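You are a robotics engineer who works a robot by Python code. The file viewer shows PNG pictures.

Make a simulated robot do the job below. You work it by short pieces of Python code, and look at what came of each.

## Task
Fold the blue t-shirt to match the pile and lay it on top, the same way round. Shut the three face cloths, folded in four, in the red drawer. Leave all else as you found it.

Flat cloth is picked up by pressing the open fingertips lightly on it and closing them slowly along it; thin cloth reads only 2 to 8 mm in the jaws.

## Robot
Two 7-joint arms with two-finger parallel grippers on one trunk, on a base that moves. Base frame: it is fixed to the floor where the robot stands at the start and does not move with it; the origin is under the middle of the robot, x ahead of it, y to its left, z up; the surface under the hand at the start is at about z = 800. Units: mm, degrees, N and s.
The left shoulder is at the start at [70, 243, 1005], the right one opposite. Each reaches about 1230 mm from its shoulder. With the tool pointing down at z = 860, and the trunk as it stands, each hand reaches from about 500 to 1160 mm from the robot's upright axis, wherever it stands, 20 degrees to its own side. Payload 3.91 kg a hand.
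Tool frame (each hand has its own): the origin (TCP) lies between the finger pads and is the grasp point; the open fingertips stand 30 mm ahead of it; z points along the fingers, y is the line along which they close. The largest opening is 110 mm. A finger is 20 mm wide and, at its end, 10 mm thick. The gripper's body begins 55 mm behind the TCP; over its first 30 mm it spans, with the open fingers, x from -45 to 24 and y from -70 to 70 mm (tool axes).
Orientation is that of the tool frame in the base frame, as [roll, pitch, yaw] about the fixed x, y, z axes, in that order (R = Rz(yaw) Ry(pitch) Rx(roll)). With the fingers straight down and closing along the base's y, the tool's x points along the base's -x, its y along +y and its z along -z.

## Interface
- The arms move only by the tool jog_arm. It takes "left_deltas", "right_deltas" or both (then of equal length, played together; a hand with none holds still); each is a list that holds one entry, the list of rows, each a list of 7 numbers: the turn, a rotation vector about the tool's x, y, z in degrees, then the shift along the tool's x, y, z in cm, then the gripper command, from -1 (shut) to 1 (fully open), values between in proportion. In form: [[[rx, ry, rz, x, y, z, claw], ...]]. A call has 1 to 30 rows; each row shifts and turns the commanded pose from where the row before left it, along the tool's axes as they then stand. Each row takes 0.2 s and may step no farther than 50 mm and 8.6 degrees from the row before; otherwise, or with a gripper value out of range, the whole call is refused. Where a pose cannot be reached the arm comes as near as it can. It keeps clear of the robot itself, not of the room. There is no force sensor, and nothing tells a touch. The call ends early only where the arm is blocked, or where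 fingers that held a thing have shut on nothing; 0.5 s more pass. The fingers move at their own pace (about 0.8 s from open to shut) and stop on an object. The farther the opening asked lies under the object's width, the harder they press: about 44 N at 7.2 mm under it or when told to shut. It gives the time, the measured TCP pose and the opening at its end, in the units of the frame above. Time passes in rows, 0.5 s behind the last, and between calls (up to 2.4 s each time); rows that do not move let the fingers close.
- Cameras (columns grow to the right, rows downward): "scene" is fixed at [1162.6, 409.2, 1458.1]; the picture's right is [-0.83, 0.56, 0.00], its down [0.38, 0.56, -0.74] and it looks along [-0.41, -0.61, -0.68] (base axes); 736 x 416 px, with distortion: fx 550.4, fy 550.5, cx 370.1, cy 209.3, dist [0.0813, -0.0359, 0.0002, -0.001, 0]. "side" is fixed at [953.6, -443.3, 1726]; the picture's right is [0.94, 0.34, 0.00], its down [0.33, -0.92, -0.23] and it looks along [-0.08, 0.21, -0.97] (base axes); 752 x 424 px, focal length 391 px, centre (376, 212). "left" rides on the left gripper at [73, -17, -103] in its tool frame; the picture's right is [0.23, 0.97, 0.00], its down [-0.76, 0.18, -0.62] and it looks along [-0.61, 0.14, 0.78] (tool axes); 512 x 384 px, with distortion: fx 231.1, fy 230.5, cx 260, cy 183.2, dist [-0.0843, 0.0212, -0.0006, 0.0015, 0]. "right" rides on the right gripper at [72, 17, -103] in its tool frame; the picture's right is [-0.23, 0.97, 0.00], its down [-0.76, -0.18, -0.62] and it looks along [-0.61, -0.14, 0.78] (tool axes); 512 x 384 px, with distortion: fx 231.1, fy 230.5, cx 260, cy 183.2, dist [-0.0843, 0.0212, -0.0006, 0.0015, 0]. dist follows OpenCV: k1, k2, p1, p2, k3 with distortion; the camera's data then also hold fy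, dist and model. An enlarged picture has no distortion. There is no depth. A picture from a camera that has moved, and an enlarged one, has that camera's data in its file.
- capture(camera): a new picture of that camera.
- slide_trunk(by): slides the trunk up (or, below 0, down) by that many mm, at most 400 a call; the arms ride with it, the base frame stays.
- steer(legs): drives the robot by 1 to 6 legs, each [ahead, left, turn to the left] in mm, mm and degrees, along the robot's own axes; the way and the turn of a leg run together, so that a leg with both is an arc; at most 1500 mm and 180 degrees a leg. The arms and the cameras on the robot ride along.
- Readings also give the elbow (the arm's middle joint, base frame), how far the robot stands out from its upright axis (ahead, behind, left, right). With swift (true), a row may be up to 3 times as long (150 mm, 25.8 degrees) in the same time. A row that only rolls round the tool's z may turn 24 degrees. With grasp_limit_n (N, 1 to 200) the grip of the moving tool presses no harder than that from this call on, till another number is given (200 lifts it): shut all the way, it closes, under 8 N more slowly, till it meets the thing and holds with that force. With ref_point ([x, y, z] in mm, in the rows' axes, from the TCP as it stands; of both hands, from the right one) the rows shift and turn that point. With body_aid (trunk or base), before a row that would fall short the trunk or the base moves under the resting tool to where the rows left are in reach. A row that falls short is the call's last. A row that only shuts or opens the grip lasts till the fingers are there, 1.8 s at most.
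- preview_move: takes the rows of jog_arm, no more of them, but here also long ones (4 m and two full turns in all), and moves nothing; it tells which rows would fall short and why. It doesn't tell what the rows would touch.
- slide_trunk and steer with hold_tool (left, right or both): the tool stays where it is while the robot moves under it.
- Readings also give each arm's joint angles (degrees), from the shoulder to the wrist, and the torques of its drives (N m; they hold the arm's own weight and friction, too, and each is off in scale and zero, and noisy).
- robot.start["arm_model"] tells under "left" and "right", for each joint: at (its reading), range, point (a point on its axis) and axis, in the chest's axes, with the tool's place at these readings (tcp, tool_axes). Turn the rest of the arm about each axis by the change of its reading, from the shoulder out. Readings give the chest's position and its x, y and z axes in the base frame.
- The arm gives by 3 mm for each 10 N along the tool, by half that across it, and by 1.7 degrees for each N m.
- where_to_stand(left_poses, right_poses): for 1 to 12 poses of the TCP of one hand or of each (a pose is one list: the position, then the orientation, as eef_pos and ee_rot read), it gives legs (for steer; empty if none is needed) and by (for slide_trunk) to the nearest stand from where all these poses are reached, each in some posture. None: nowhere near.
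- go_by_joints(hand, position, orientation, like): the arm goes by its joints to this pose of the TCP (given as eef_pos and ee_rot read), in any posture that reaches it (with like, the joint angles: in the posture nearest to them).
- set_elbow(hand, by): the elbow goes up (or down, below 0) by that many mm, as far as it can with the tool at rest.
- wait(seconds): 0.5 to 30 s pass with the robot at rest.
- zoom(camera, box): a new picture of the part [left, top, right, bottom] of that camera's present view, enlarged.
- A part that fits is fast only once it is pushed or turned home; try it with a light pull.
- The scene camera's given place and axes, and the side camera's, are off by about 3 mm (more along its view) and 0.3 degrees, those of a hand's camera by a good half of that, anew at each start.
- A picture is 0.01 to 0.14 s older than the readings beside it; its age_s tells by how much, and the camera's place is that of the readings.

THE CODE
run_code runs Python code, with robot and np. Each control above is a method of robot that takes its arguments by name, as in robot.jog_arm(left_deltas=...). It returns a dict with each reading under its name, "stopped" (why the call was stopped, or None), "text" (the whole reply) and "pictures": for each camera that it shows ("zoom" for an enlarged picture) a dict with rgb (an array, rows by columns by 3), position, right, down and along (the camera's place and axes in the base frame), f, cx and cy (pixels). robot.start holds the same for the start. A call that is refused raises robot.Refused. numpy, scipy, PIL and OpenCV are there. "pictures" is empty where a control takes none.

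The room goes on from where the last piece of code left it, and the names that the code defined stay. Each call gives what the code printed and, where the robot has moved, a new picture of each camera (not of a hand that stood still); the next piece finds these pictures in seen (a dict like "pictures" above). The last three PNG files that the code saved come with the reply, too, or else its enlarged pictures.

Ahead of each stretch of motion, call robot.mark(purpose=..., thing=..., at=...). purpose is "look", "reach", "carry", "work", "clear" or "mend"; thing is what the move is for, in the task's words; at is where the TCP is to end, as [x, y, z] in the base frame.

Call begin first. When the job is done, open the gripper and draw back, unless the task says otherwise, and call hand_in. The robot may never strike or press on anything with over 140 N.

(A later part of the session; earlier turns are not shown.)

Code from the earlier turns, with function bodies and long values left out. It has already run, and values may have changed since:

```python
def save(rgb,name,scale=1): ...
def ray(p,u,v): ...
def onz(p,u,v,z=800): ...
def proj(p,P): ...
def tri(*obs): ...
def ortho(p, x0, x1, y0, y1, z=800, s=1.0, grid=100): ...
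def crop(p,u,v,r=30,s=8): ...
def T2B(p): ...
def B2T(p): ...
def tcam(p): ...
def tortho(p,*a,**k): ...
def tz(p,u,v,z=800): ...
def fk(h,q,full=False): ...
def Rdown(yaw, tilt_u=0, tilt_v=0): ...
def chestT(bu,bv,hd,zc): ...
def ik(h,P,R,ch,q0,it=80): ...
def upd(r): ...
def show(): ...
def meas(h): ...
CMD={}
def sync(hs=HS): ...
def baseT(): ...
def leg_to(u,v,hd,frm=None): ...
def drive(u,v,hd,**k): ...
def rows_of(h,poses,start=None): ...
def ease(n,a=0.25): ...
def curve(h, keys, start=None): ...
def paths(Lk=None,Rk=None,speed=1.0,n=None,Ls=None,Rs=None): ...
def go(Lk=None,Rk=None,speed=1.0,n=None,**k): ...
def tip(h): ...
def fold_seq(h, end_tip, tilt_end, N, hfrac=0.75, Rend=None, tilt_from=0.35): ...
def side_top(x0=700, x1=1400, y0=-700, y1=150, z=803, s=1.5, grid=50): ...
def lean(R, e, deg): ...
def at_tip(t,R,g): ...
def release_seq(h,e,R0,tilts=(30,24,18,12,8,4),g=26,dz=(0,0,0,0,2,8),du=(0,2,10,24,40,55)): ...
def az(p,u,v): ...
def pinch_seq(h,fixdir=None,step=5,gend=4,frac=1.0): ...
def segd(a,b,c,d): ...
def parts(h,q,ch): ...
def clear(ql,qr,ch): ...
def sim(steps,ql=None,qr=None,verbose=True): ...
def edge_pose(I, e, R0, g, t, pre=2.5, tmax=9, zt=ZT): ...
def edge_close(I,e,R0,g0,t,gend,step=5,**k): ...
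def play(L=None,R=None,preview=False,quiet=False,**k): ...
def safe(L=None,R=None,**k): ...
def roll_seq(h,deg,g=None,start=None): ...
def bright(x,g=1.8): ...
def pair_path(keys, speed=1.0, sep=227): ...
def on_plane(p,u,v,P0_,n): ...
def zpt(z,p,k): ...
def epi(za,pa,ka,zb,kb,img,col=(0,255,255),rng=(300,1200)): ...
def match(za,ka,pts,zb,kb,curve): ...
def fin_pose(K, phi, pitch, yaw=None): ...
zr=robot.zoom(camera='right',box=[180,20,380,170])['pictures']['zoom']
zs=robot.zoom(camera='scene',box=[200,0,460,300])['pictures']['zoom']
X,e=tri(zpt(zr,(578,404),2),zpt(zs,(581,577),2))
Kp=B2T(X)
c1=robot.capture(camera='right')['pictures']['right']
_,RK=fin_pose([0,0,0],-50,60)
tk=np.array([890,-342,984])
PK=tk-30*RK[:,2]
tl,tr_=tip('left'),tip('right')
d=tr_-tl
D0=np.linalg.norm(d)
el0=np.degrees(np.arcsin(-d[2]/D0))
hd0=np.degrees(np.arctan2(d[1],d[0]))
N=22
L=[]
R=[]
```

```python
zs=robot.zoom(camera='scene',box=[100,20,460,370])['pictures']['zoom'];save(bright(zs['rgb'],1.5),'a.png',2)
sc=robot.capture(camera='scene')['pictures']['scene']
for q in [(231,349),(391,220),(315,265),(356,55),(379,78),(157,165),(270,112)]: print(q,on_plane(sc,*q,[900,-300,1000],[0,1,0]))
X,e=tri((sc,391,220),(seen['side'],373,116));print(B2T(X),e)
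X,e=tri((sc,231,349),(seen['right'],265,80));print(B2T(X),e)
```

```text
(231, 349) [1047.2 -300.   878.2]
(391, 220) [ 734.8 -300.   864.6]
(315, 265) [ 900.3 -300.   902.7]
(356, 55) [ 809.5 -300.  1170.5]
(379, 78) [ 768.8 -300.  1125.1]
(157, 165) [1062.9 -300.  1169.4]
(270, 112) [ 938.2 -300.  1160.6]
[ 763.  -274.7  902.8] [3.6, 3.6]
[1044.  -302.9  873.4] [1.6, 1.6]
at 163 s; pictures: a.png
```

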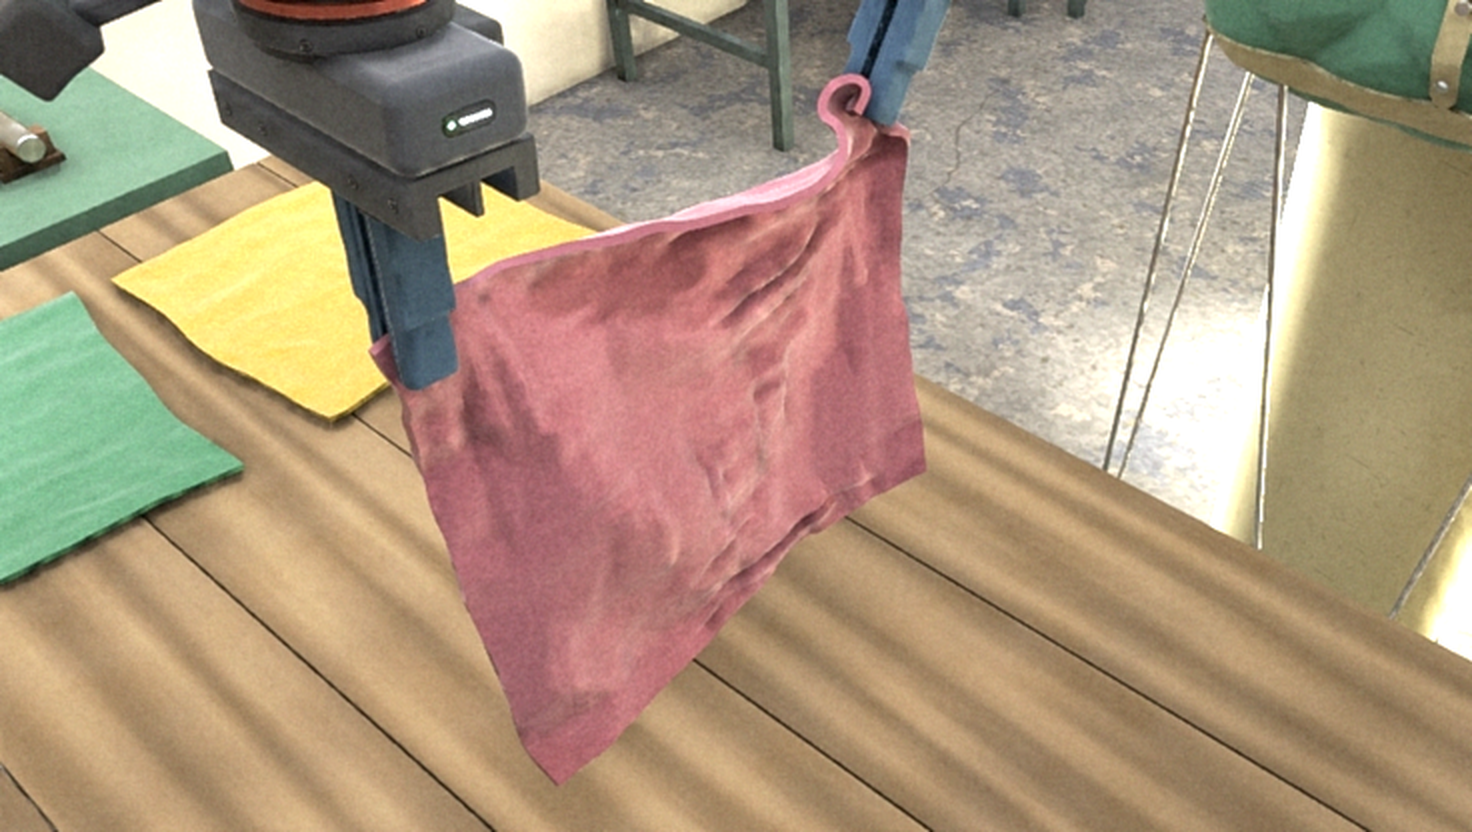

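```python
RLp=CMD['left'][1];RRp=CMD['right'][1]
def tk_(t,R,g=0): return at_tip(t,R,g)
L,R=paths([tk_([800,-305,1078],RLp),tk_([800,-390,1000],RLp),tk_([800,-500,905],RLp)],[tk_([1049,-305,1090],RRp),tk_([1049,-390,1008],RRp),tk_([1049,-500,910],RRp)],speed=0.55)
robot.mark(purpose='work',thing='lay the pink face cloth down and fold it in half',at=T2B(R[-1][0]).tolist())
safe(L,R)
sc=robot.capture(camera='scene')['pictures']['scene']
save(np.hstack([side_top(700,1150,-560,-240,803,2,50),tortho(sc,700,1150,-560,-240,803,2,50)]),'a.png')
```

```text
14 rows: every row is in reach
left T [ 782.1 -499.5  929. ] rot [179.9, 35.0, -163.9] gap 4.3 elbowT [ 830.   -47.6 1242. ] q [84.5, -6.2, -109.9, 106.2, -132.9, 89.9, -60.0]
right T [1046.  -500.4  939.2] rot [179.8, -5.0, 16.0] gap 2.8 elbowT [ 667.9 -834.4 1248. ] q [81.8, 50.6, -96.7, 98.0, -101.7, 74.5, 49.5]
base T [ 230.5 -200.2] 0.3 chest z 1304.6 stopped None t 165.8
left meas-cmd [-0.7  0.5 -0.6] [0.1 0.  0.2] tq [28.65, -3.12, 15.89, 3.48, 0.0, 0.3, -0.19]
right meas-cmd [-0.4 -0.4 -0.7] [-0.2  0.  -0. ] tq [43.2, 2.17, 21.05, -0.58, -0.25, -0.08, 0.09]
at 166 s; pictures: scene, right, left, side, a.png
```

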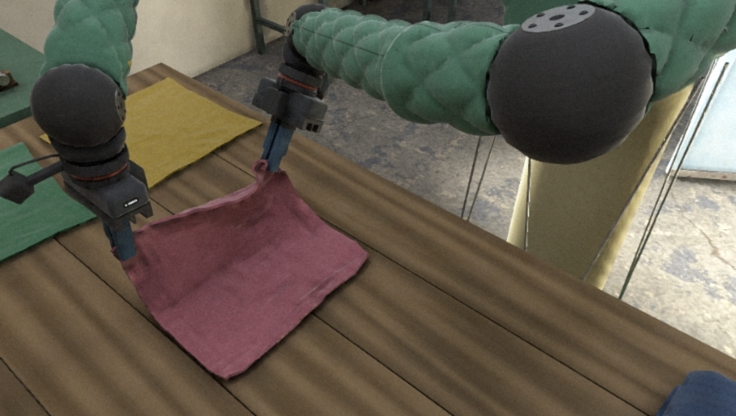

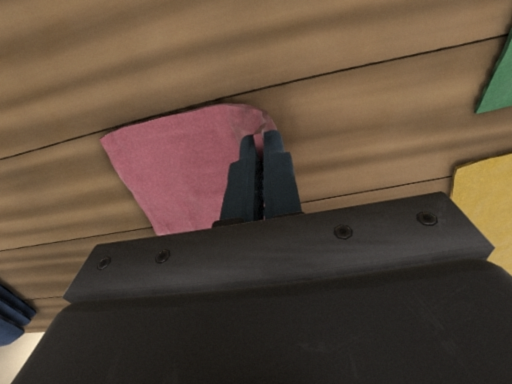

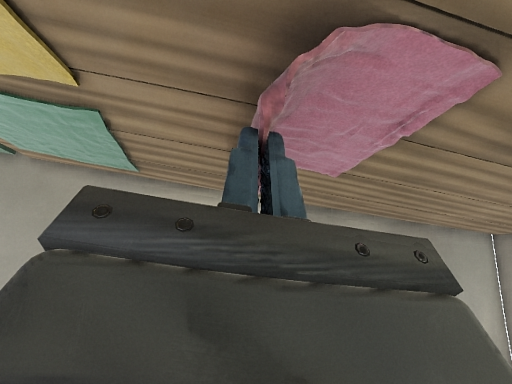

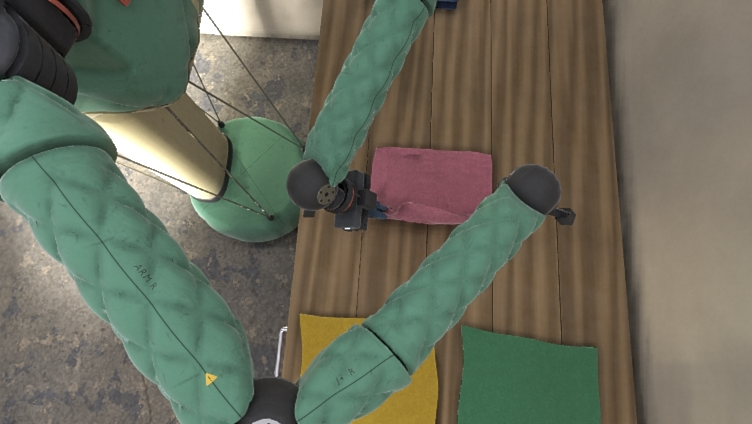

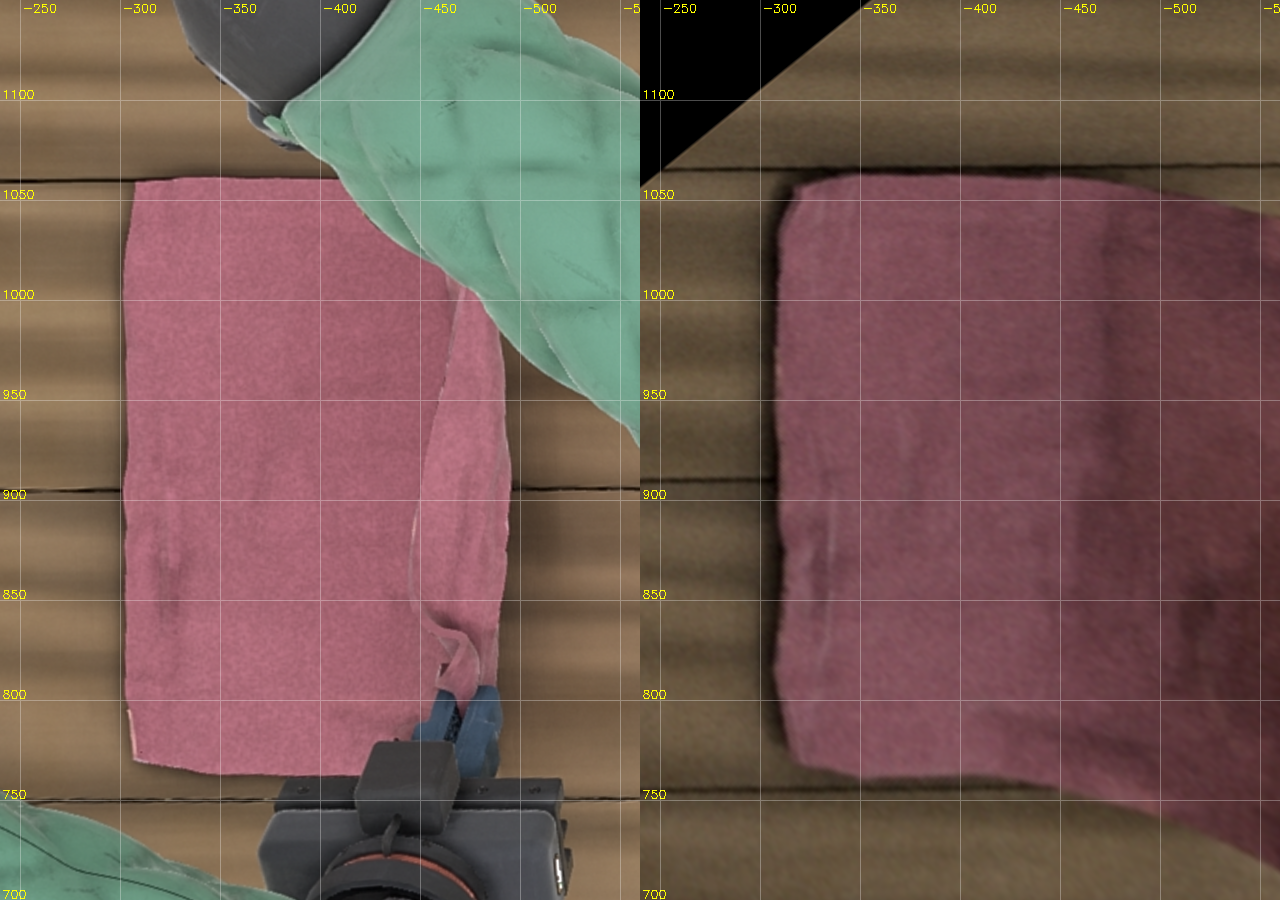

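```python
def RLk(p,r): return lean(lean(Rdown(0),[1,0,0],-p),[0,1,0],r)
def RRk(p,r): return lean(lean(Rdown(-180),[1,0,0],-p),[0,1,0],r)
L,R=paths([tk_([799,-450,920],RLk(32,8)),tk_([798,-380,892],RLk(28,22)),tk_([797,-318,846],RLk(22,35)),tk_([797,-329,822],RLk(20,35))],
          [tk_([1049,-450,925],RRk(4,8)),tk_([1049,-380,895],RRk(2,22)),tk_([1049,-316,846],RRk(0,35)),tk_([1048,-326,819],RRk(0,35))],speed=0.5)
safe(L,R)
sc=robot.capture(camera='scene')['pictures']['scene']
zs=robot.zoom(camera='scene',box=[150,180,430,416])['pictures']['zoom'];save(bright(zs['rgb'],1.4),'b.png',2)
save(side_top(700,1150,-560,-240,808,2,50),'a.png')
```

```text
12 rows: every row is in reach
left T [ 787.3 -312.   844.4] rot [-143.4, 16.4, -151.9] gap 4.3 elbowT [ 766.   266.2 1140. ] q [72.1, 27.7, -110.3, 121.5, -154.9, 50.1, -56.0]
right T [1048.4 -309.1  842.6] rot [144.9, 0.2, 16.3] gap 2.8 elbowT [ 809.7 -597.3 1210. ] q [80.9, 20.6, -109.5, 82.6, -110.9, 98.5, 66.7]
base T [ 230.4 -200.1] 0.3 chest z 1303.6 stopped None t 169.8
left meas-cmd [ 0.6  0.8 -0.7] [ 0.1 -0.1  0.3] tq [27.17, 0.29, 12.64, 8.25, -0.02, -0.82, -0.09]
right meas-cmd [ 0.4 -0.3 -1. ] [-0.1  0.2  0.3] tq [52.66, 0.3, 18.38, -1.66, -0.57, 0.64, 0.22]
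at 170 s; pictures: scene, right, left, side, b.png, a.png
```

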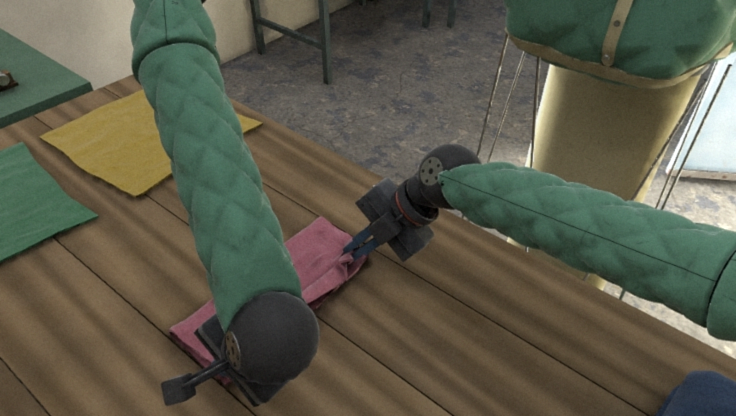

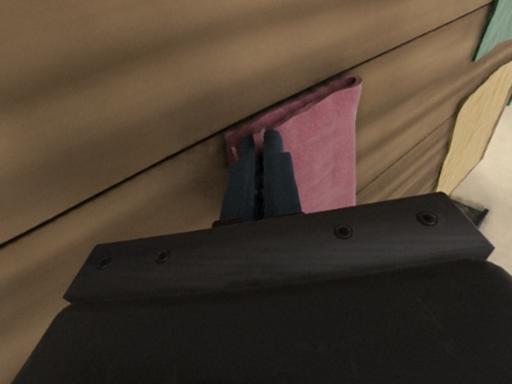

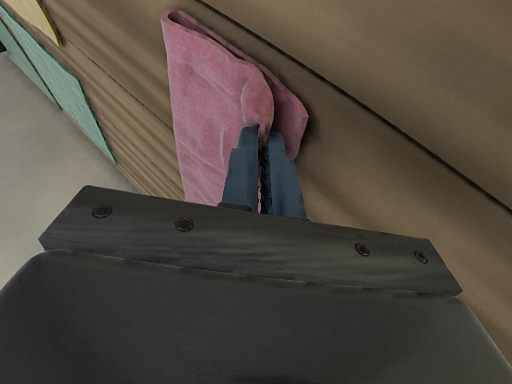

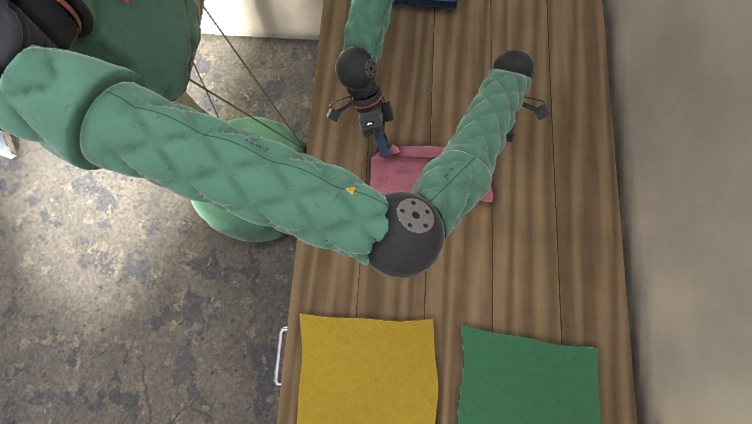

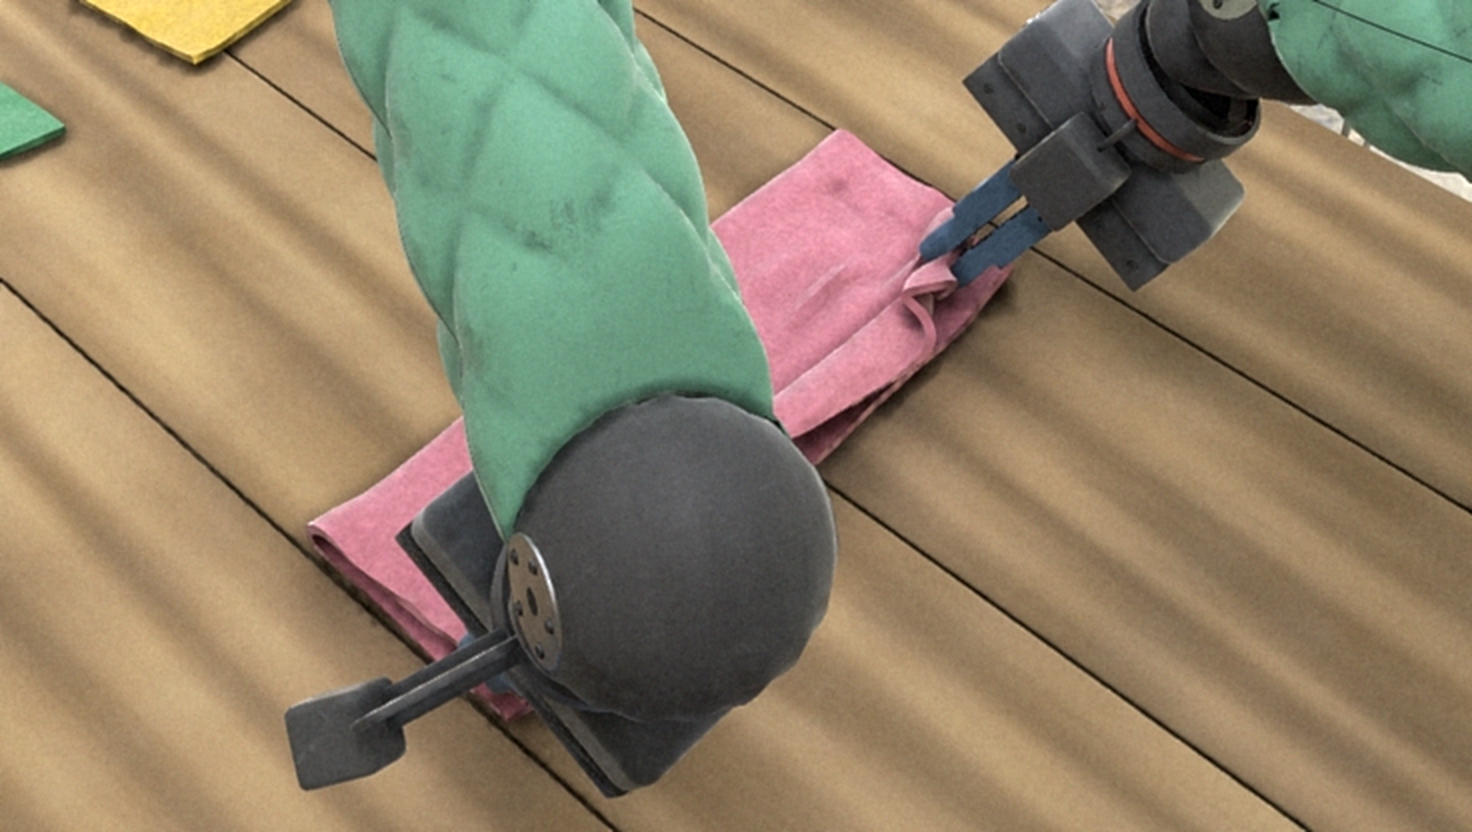

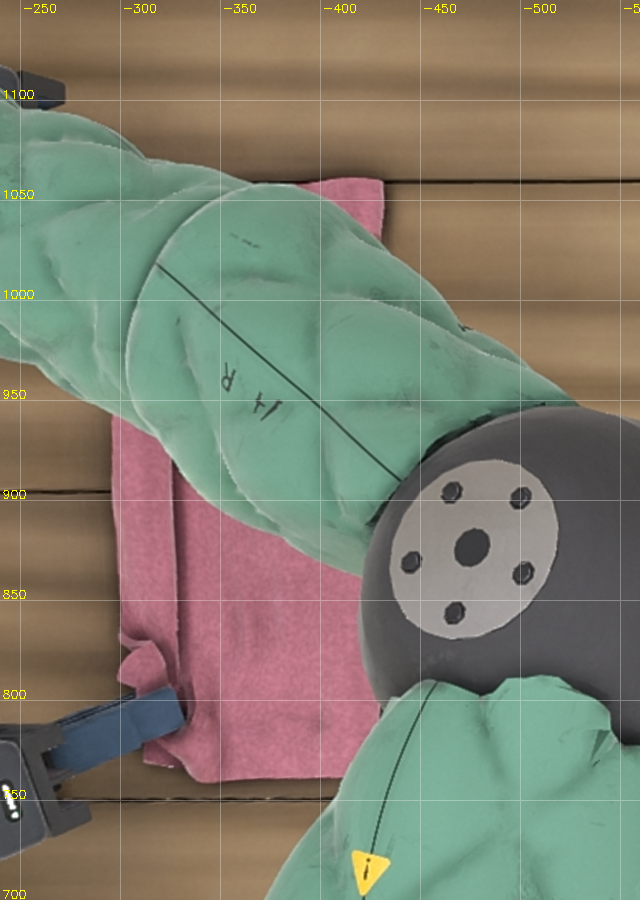

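```python
a=robot.zoom(camera='right',box=[210,60,370,180])['pictures']['zoom'];b=robot.zoom(camera='left',box=[150,0,350,170])['pictures']['zoom']
save(bright(a['rgb'],1.6),'a.png',2);save(bright(b['rgb'],1.3),'b.png',2)
zs=robot.zoom(camera='scene',box=[280,225,400,325])['pictures']['zoom'];save(bright(zs['rgb'],1.6),'c.png',1.6)
```

```text
at 170 s; pictures: a.png, b.png, c.png
```

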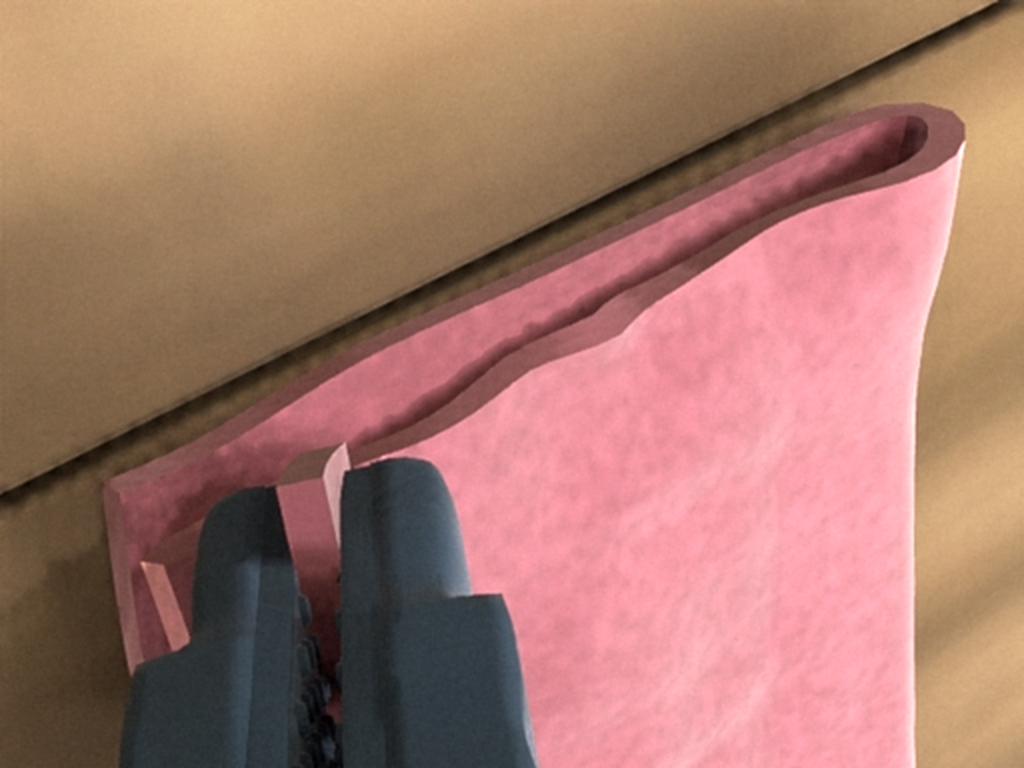

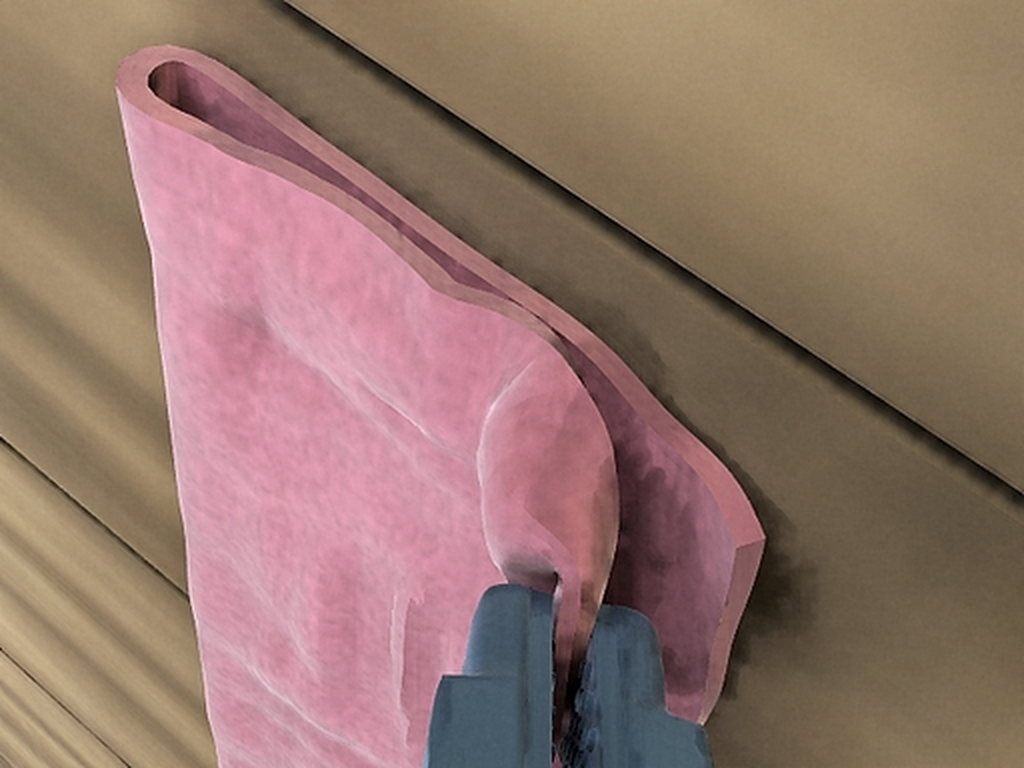

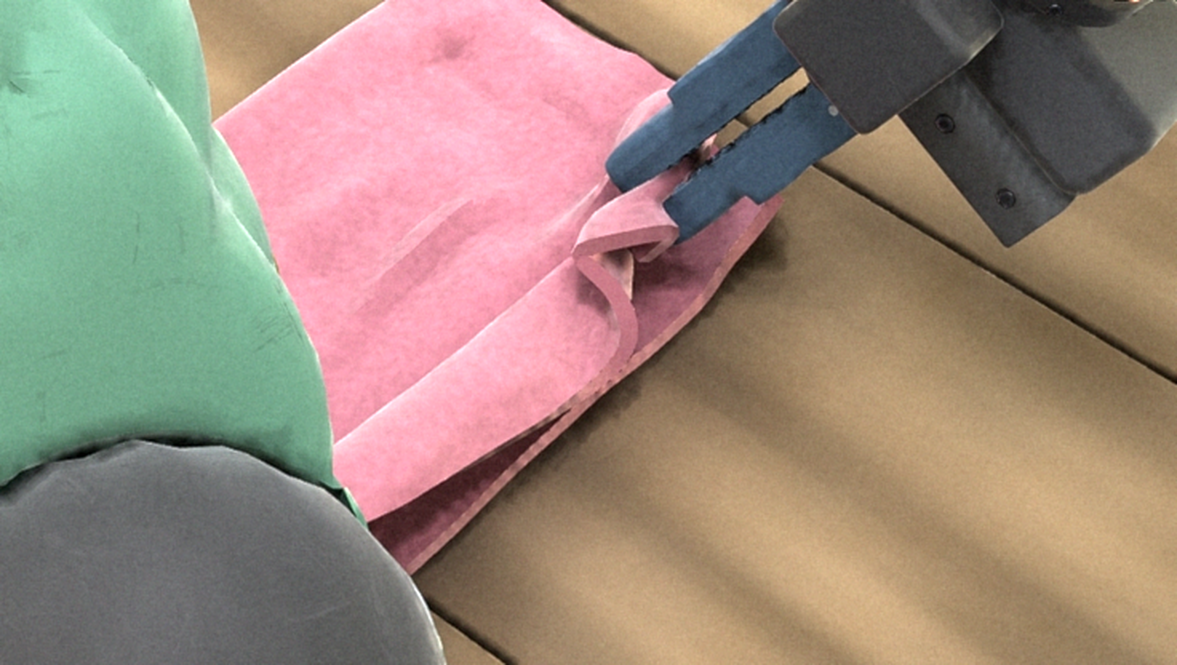

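```python
robot.mark(purpose='mend',thing='even out the fold of the pink face cloth',at=T2B([1048,-318,843]).tolist())
L,R=paths([tk_([798,-370,875],RLk(24,22)),tk_([798,-430,878],RLk(24,15)),tk_([797,-385,852],RLk(22,28)),tk_([796,-340,820],RLk(20,35))],
          [tk_([1048,-370,875],RRk(0,22)),tk_([1048,-430,878],RRk(0,15)),tk_([1048,-383,852],RRk(0,28)),tk_([1048,-335,817],RRk(0,35))],speed=0.6)
safe(L,R)
save(side_top(700,1150,-560,-240,808,2,50),'a.png')
```

```text
11 rows: every row is in reach
left T [ 785.9 -322.7  842.2] rot [-143.1, 16.2, -151.9] gap 4.3 elbowT [ 769.3  255.9 1137. ] q [71.8, 26.6, -110.2, 120.8, -155.1, 50.2, -55.4]
right T [1048.4 -318.7  840.7] rot [145.1, -0.1, 15.9] gap 2.8 elbowT [ 807.2 -606.  1208. ] q [80.5, 21.6, -109.2, 83.0, -111.5, 98.3, 66.7]
base T [ 230.4 -200.1] 0.3 chest z 1304.0 stopped None t 172.9
left meas-cmd [ 0.2  1.1 -0.9] [-0.2  0.   0.2] tq [28.49, 0.03, 12.66, 9.42, -0.22, -0.56, -0.09]
right meas-cmd [ 0.4 -0.9 -0.9] [ 0.1 -0.1 -0.1] tq [52.99, -0.84, 19.36, -1.63, -0.46, 0.75, 0.21]
at 173 s; pictures: scene, right, left, side, a.png
```

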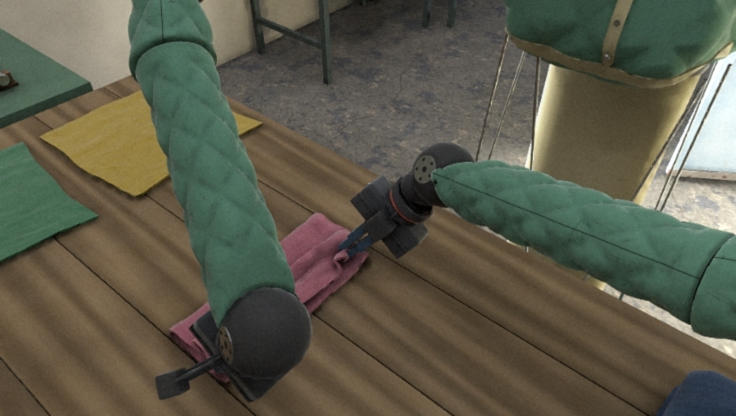

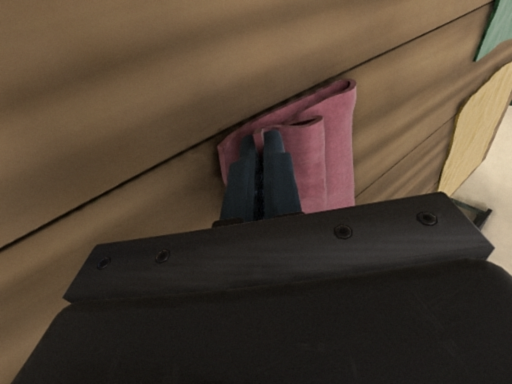

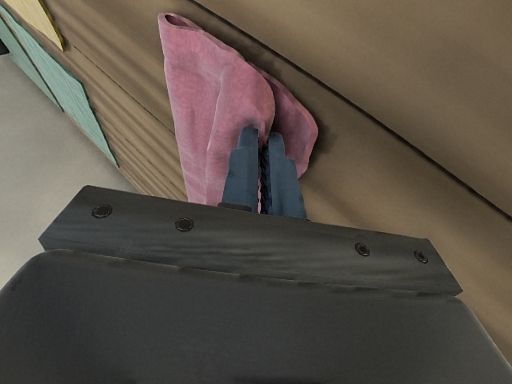

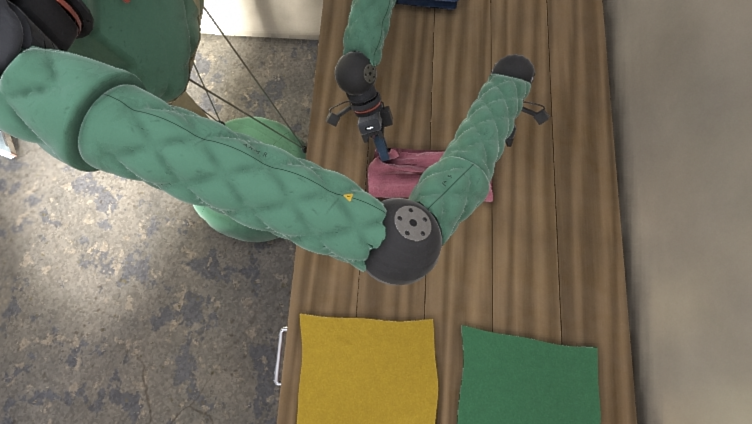

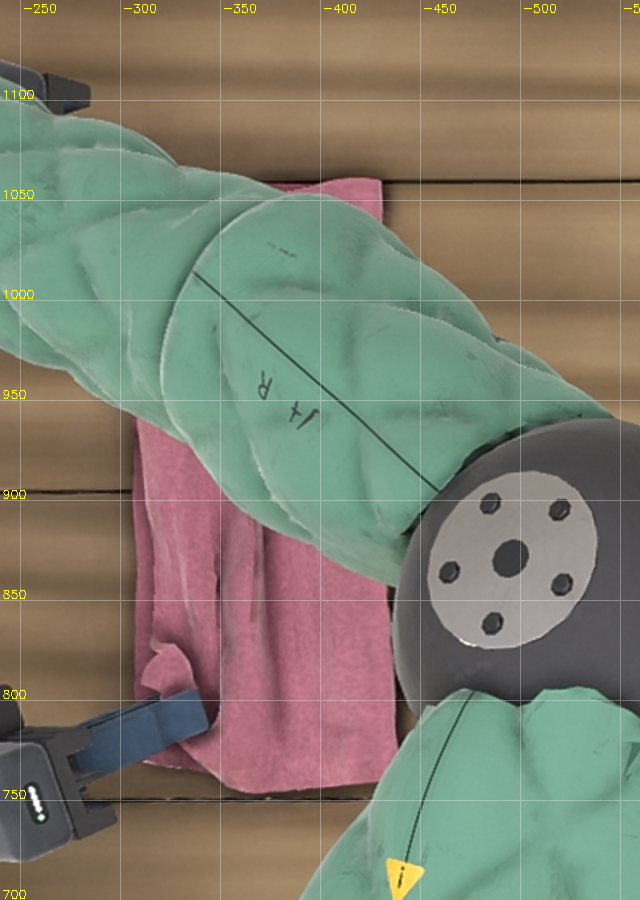

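```python
L,R=paths([tk_([798,-380,895],RLk(26,20)),tk_([799,-450,945],RLk(30,5)),tk_([799,-490,912],RLk(30,0)),tk_([798,-425,885],RLk(26,15)),tk_([797,-372,850],RLk(22,28)),tk_([796,-338,820],RLk(20,35))],
          [tk_([1049,-380,900],RRk(0,20)),tk_([1049,-450,952],RRk(2,5)),tk_([1049,-490,917],RRk(2,0)),tk_([1049,-425,887],RRk(0,15)),tk_([1049,-370,850],RRk(0,28)),tk_([1048,-334,817],RRk(0,35))],speed=0.55)
safe(L,R)
save(side_top(700,1150,-560,-240,808,2,50),'a.png')
```

```text
19 rows: every row is in reach
left T [ 785.  -320.3  841.7] rot [-143.2, 16.2, -152.2] gap 4.3 elbowT [ 768.9  258.1 1135.9] q [72.0, 26.8, -110.2, 121.2, -154.8, 50.2, -55.9]
right T [1047.8 -317.2  840.7] rot [144.9, -0.3, 15.9] gap 2.8 elbowT [ 807.2 -606.  1205. ] q [80.4, 21.6, -108.8, 83.2, -111.9, 98.8, 66.9]
base T [ 230.4 -200.3] 0.3 chest z 1301.7 stopped None t 177.2
left meas-cmd [-0.7  1.5 -1.4] [-0.1  0.  -0. ] tq [27.27, -0.72, 14.07, 11.14, 0.12, -0.91, -0.36]
right meas-cmd [-0.2 -0.4 -0.9] [-0.1 -0.3 -0.1] tq [52.69, 0.28, 19.02, -1.05, -0.34, 0.65, 0.15]
at 177 s; pictures: scene, side, a.png
```

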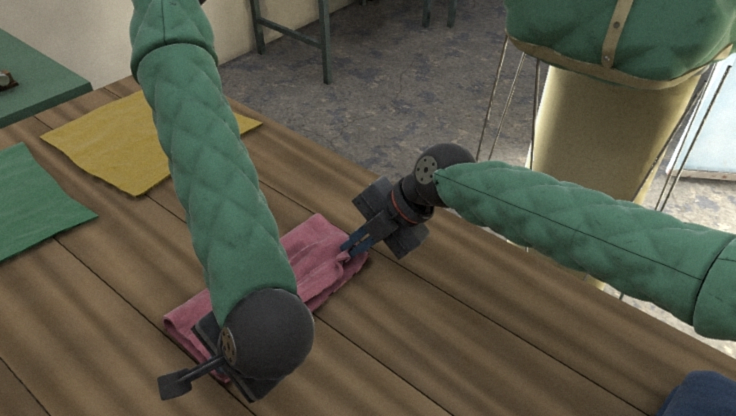

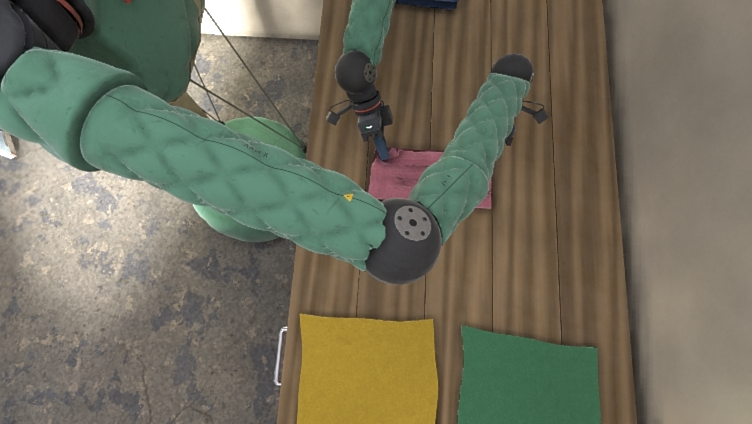

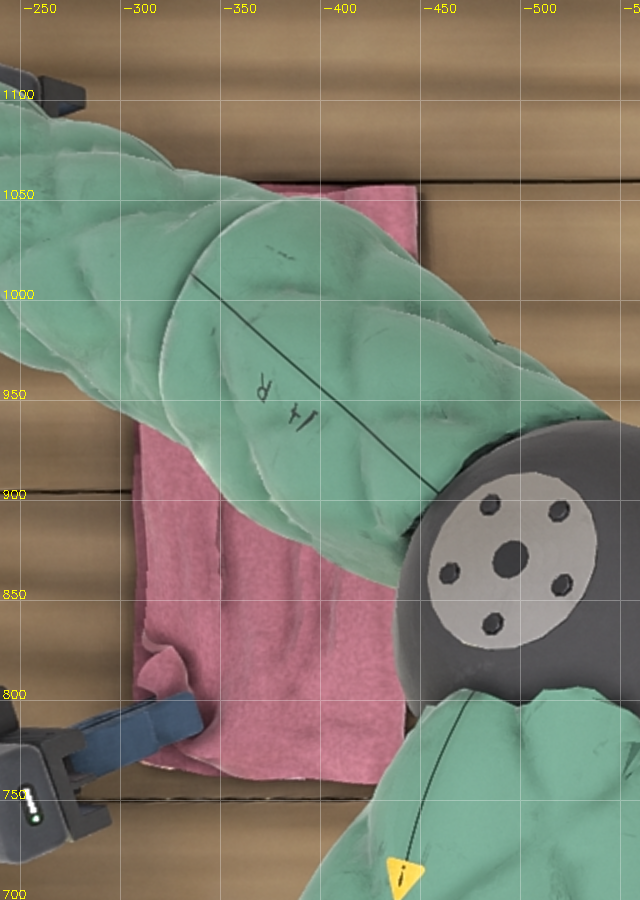

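```python
robot.mark(purpose='clear',thing='the pink face cloth',at=T2B([760,-335,960]).tolist())
tl,tr_=tip('left'),tip('right')
L=[tk_(tl+d,RLk(p,r),g) for d,p,r,g in (([0,0,0],18,30,26),([-2,2,0],15,24,28),([-9,9,-1],10,16,28),([-22,22,-2],5,8,28),([-36,36,0],0,3,28),([-44,46,10],0,0,28))]
R=release_seq('right',[0,1,0],Rdown(-180),g=24,tilts=(30,24,17,10,5,0),dz=(0,1,1,1,2,10),du=(0,2,10,22,36,46))
L2,R2=paths([([735,-250,900],Rdown(15),40),([700,-90,980],Rdown(90),52)],[([1020,-285,910],Rdown(-165),40),([800,-350,990],Rdown(-90),52)],Ls=L[-1],Rs=R[-1])
safe(L+L2,R+R2)
zs=robot.zoom(camera='scene',box=[140,190,400,400])['pictures']['zoom'];save(bright(zs['rgb'],1.4),'b.png',1.8)
```

```text
Traceback (most recent call last):
  File "code78", line 7, in <module>
    safe(L+L2,R+R2)
    ~~~~^^^^^^^^^^^
  File "code37", line 29, in safe
    r=play(L,R,preview=True)
  File "code37", line 13, in play
    elif not k.get('swift'): assert np.linalg.norm(a[3:6])<=5 and np.linalg.norm(a[:3])<=8.6,(h,a)
                                    ^^^^^^^^^^^^^^^^^^^^^^^^^^^^^^^^^^^^^^^^^^^^^^^^^^^^^^^^
AssertionError: ('left', array([-7.8,  5. ,  1.7,  0.4,  0.3, -0.3, -0.5]))
at 177 s; pictures: none, as the robot has not moved
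```

```python
L=[tk_(tl+d,RLk(p,r),g) for d,p,r,g in (([0,0,0],18,30,26),([-2,2,0],15,24,28),([-9,9,-1],11,17,28),([-22,22,-2],7,10,28),([-36,36,0],3,4,28),([-44,46,10],0,0,28))]
L2,R2=paths([([735,-250,900],Rdown(15),40),([700,-90,980],Rdown(90),52)],[([1020,-285,910],Rdown(-165),40),([800,-350,990],Rdown(-90),52)],Ls=L[-1],Rs=R[-1])
safe(L+L2,R+R2)
zs=robot.zoom(camera='scene',box=[140,190,400,400])['pictures']['zoom'];save(bright(zs['rgb'],1.4),'b.png',1.8)
```

```text
19 rows: every row is in reach
left T [699.6 -88.9 978.9] rot [180.0, -0.4, -74.0] gap 51.1 elbowT [ 712.5  394.9 1306. ] q [92.2, 43.9, -111.8, 139.5, -105.2, 75.3, 7.2]
right T [ 800.7 -351.   989.1] rot [180.0, -0.1, 106.0] gap 51.1 elbowT [ 674.1 -831.  1265. ] q [85.0, 50.1, -99.8, 129.4, -101.7, 81.4, -9.4]
base T [ 230.4 -200.3] 0.3 chest z 1302.8 stopped None t 181.5
left meas-cmd [-0.4  1.1 -1.1] [-0.4  0.   0. ] tq [23.85, -0.68, 12.97, 3.39, 0.08, 0.05, -0.37]
right meas-cmd [ 0.7 -1.  -0.9] [ 0.1 -0.  -0. ] tq [37.56, 0.38, 18.57, 0.62, -0.12, -0.02, 0.28]
at 181 s; pictures: scene, right, left, side, b.png
```

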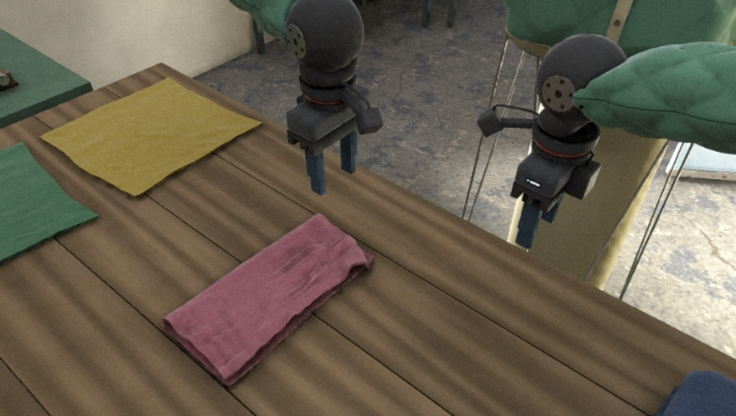

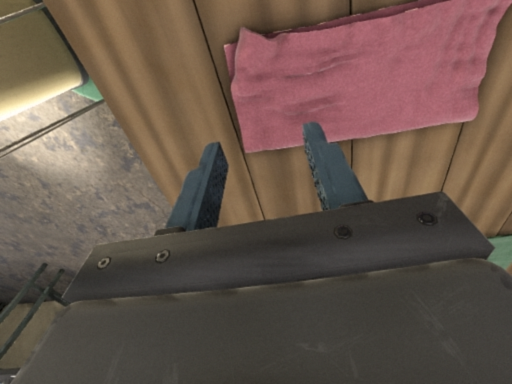

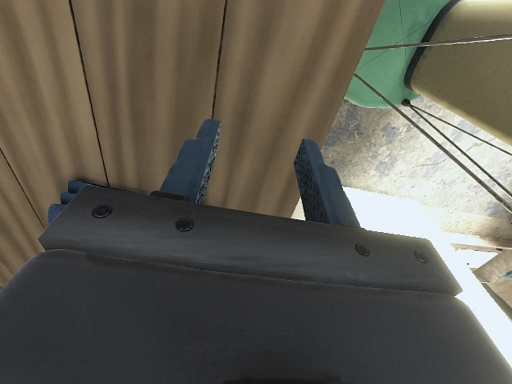

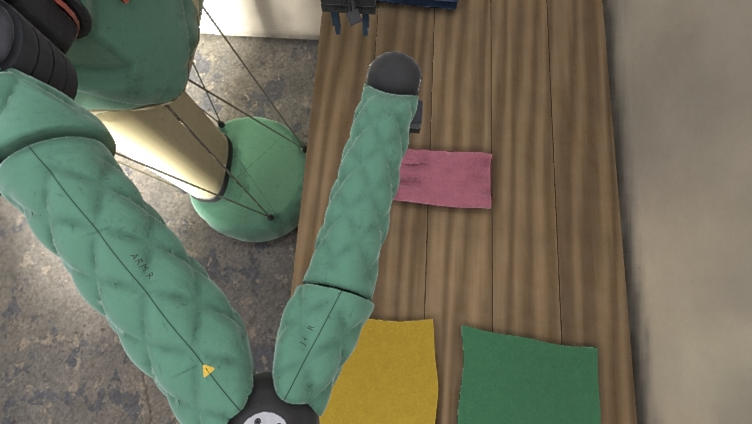

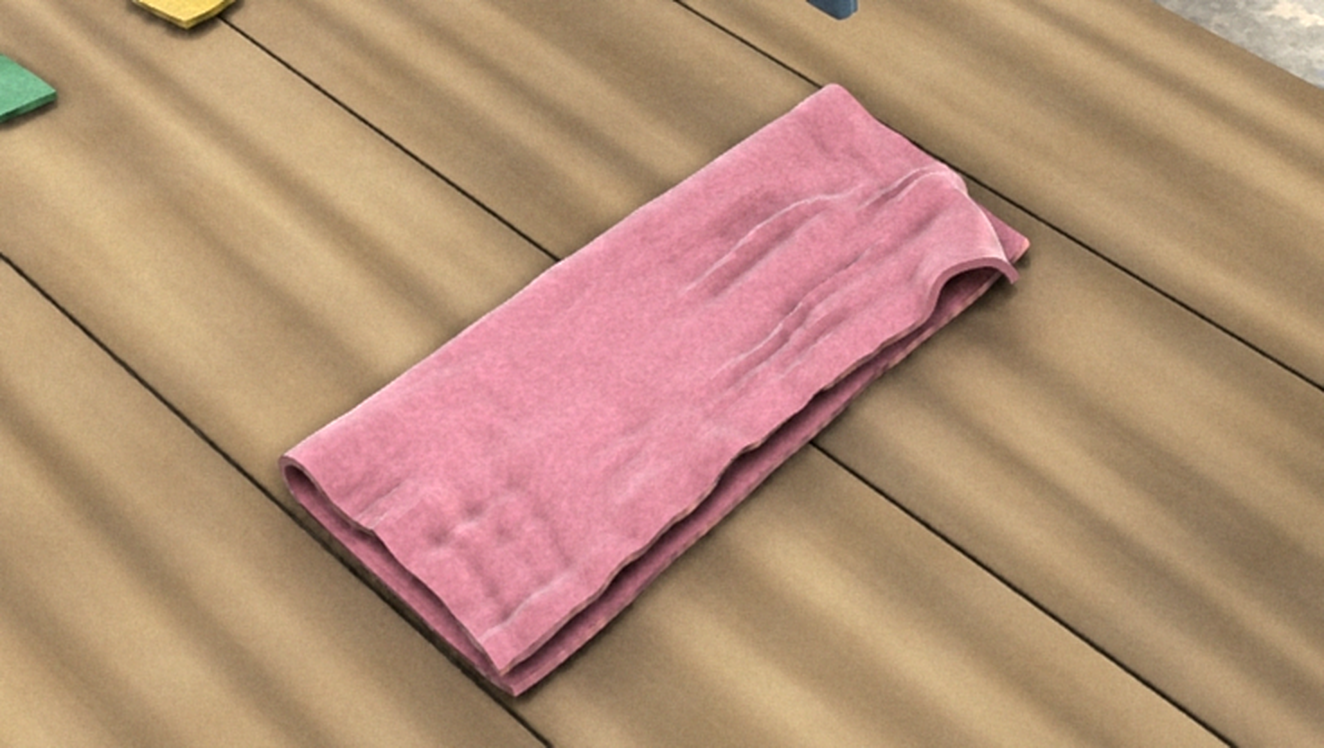

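```python
robot.mark(purpose='reach',thing='the yellow face cloth, near corners',at=T2B([660,-1010,850]).tolist())
r=drive(260,-880,0)
zs=robot.zoom(camera='scene',box=[20,60,290,212])['pictures']['zoom']
save(np.hstack([tortho(zs,580,1000,-1080,-680,804,1.6,50),tortho(seen['right'],580,1000,-1080,-680,804,1.6,50)]),'a.png')
```

```text
left T [ 725.6 -775.7  978.8] rot [180.0, -0.4, -74.6] gap 51.1 elbowT [ 744.2 -292.5 1306. ] q [92.2, 43.8, -111.9, 139.5, -105.3, 75.4, 7.2]
right T [  823.6 -1037.7   989.6] rot [-179.9, 0.1, 105.4] gap 51.1 elbowT [  693.7 -1517.   1265. ] q [85.0, 49.9, -99.8, 129.5, -101.6, 81.6, -9.2]
base T [ 251.6 -880.9] -0.6 chest z 1302.8 stopped None t 185.9
at 186 s; pictures: scene, right, left, side, a.png
```

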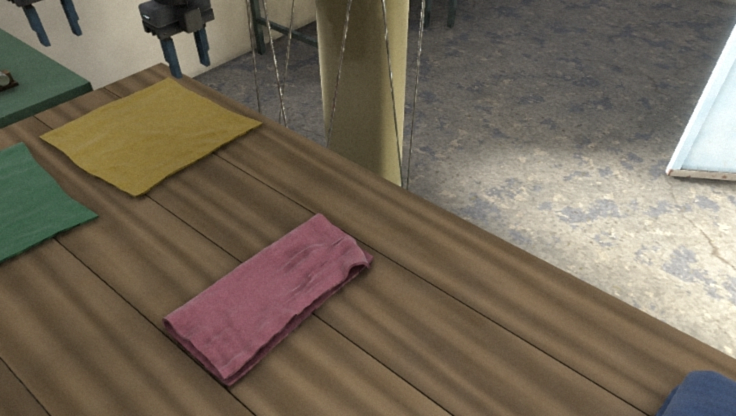

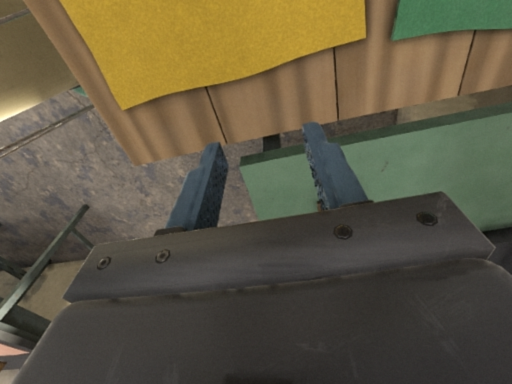

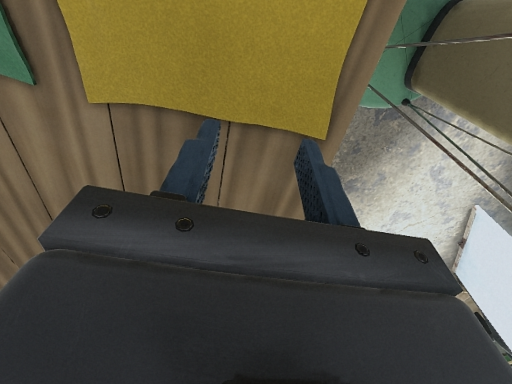

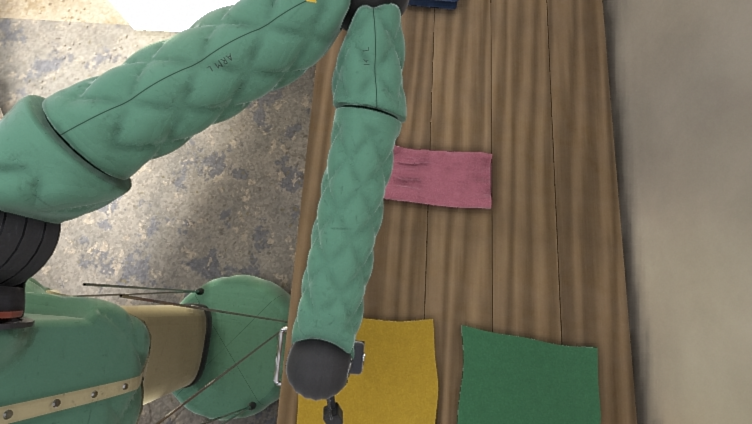

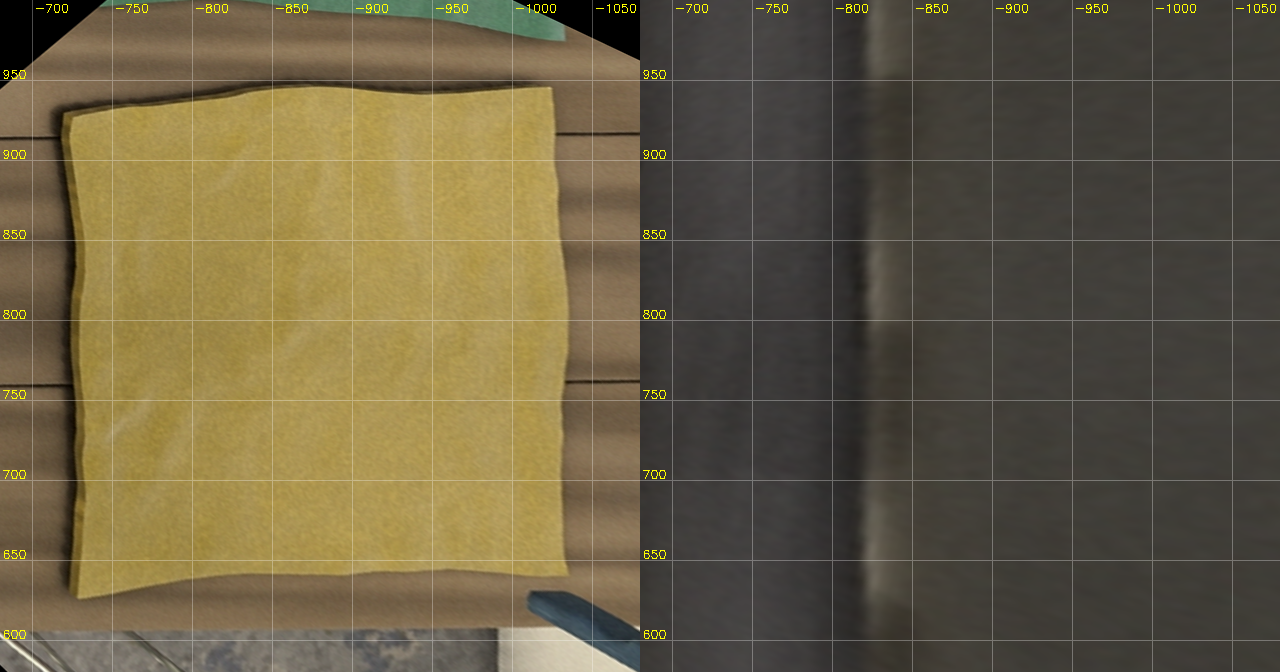

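```python
print('NL',tz(seen['left'],326,139,804),'FL',tz(seen['left'],89,102,804),'NR',tz(seen['right'],122,109,804),'FR',tz(seen['right'],366,39,804),'green NR',tz(seen['right'],392,39,804),'green NL',tz(seen['left'],35,84,804))
save(np.hstack([tortho(seen['left'],580,1020,-880,-680,804,2,20),tortho(seen['right'],580,1020,-1080,-880,804,2,20)]),'a.png')
```

```text
NL [ 624.8 -726.9  804. ] FL [ 932.6 -714.1  804. ] NR [  638.  -1025.2   804. ] FR [  945.6 -1019.6   804. ] green NR [  974.2 -1025.5   804. ] green NL [ 995.9 -724.6  804. ]
at 186 s; pictures: a.png
```

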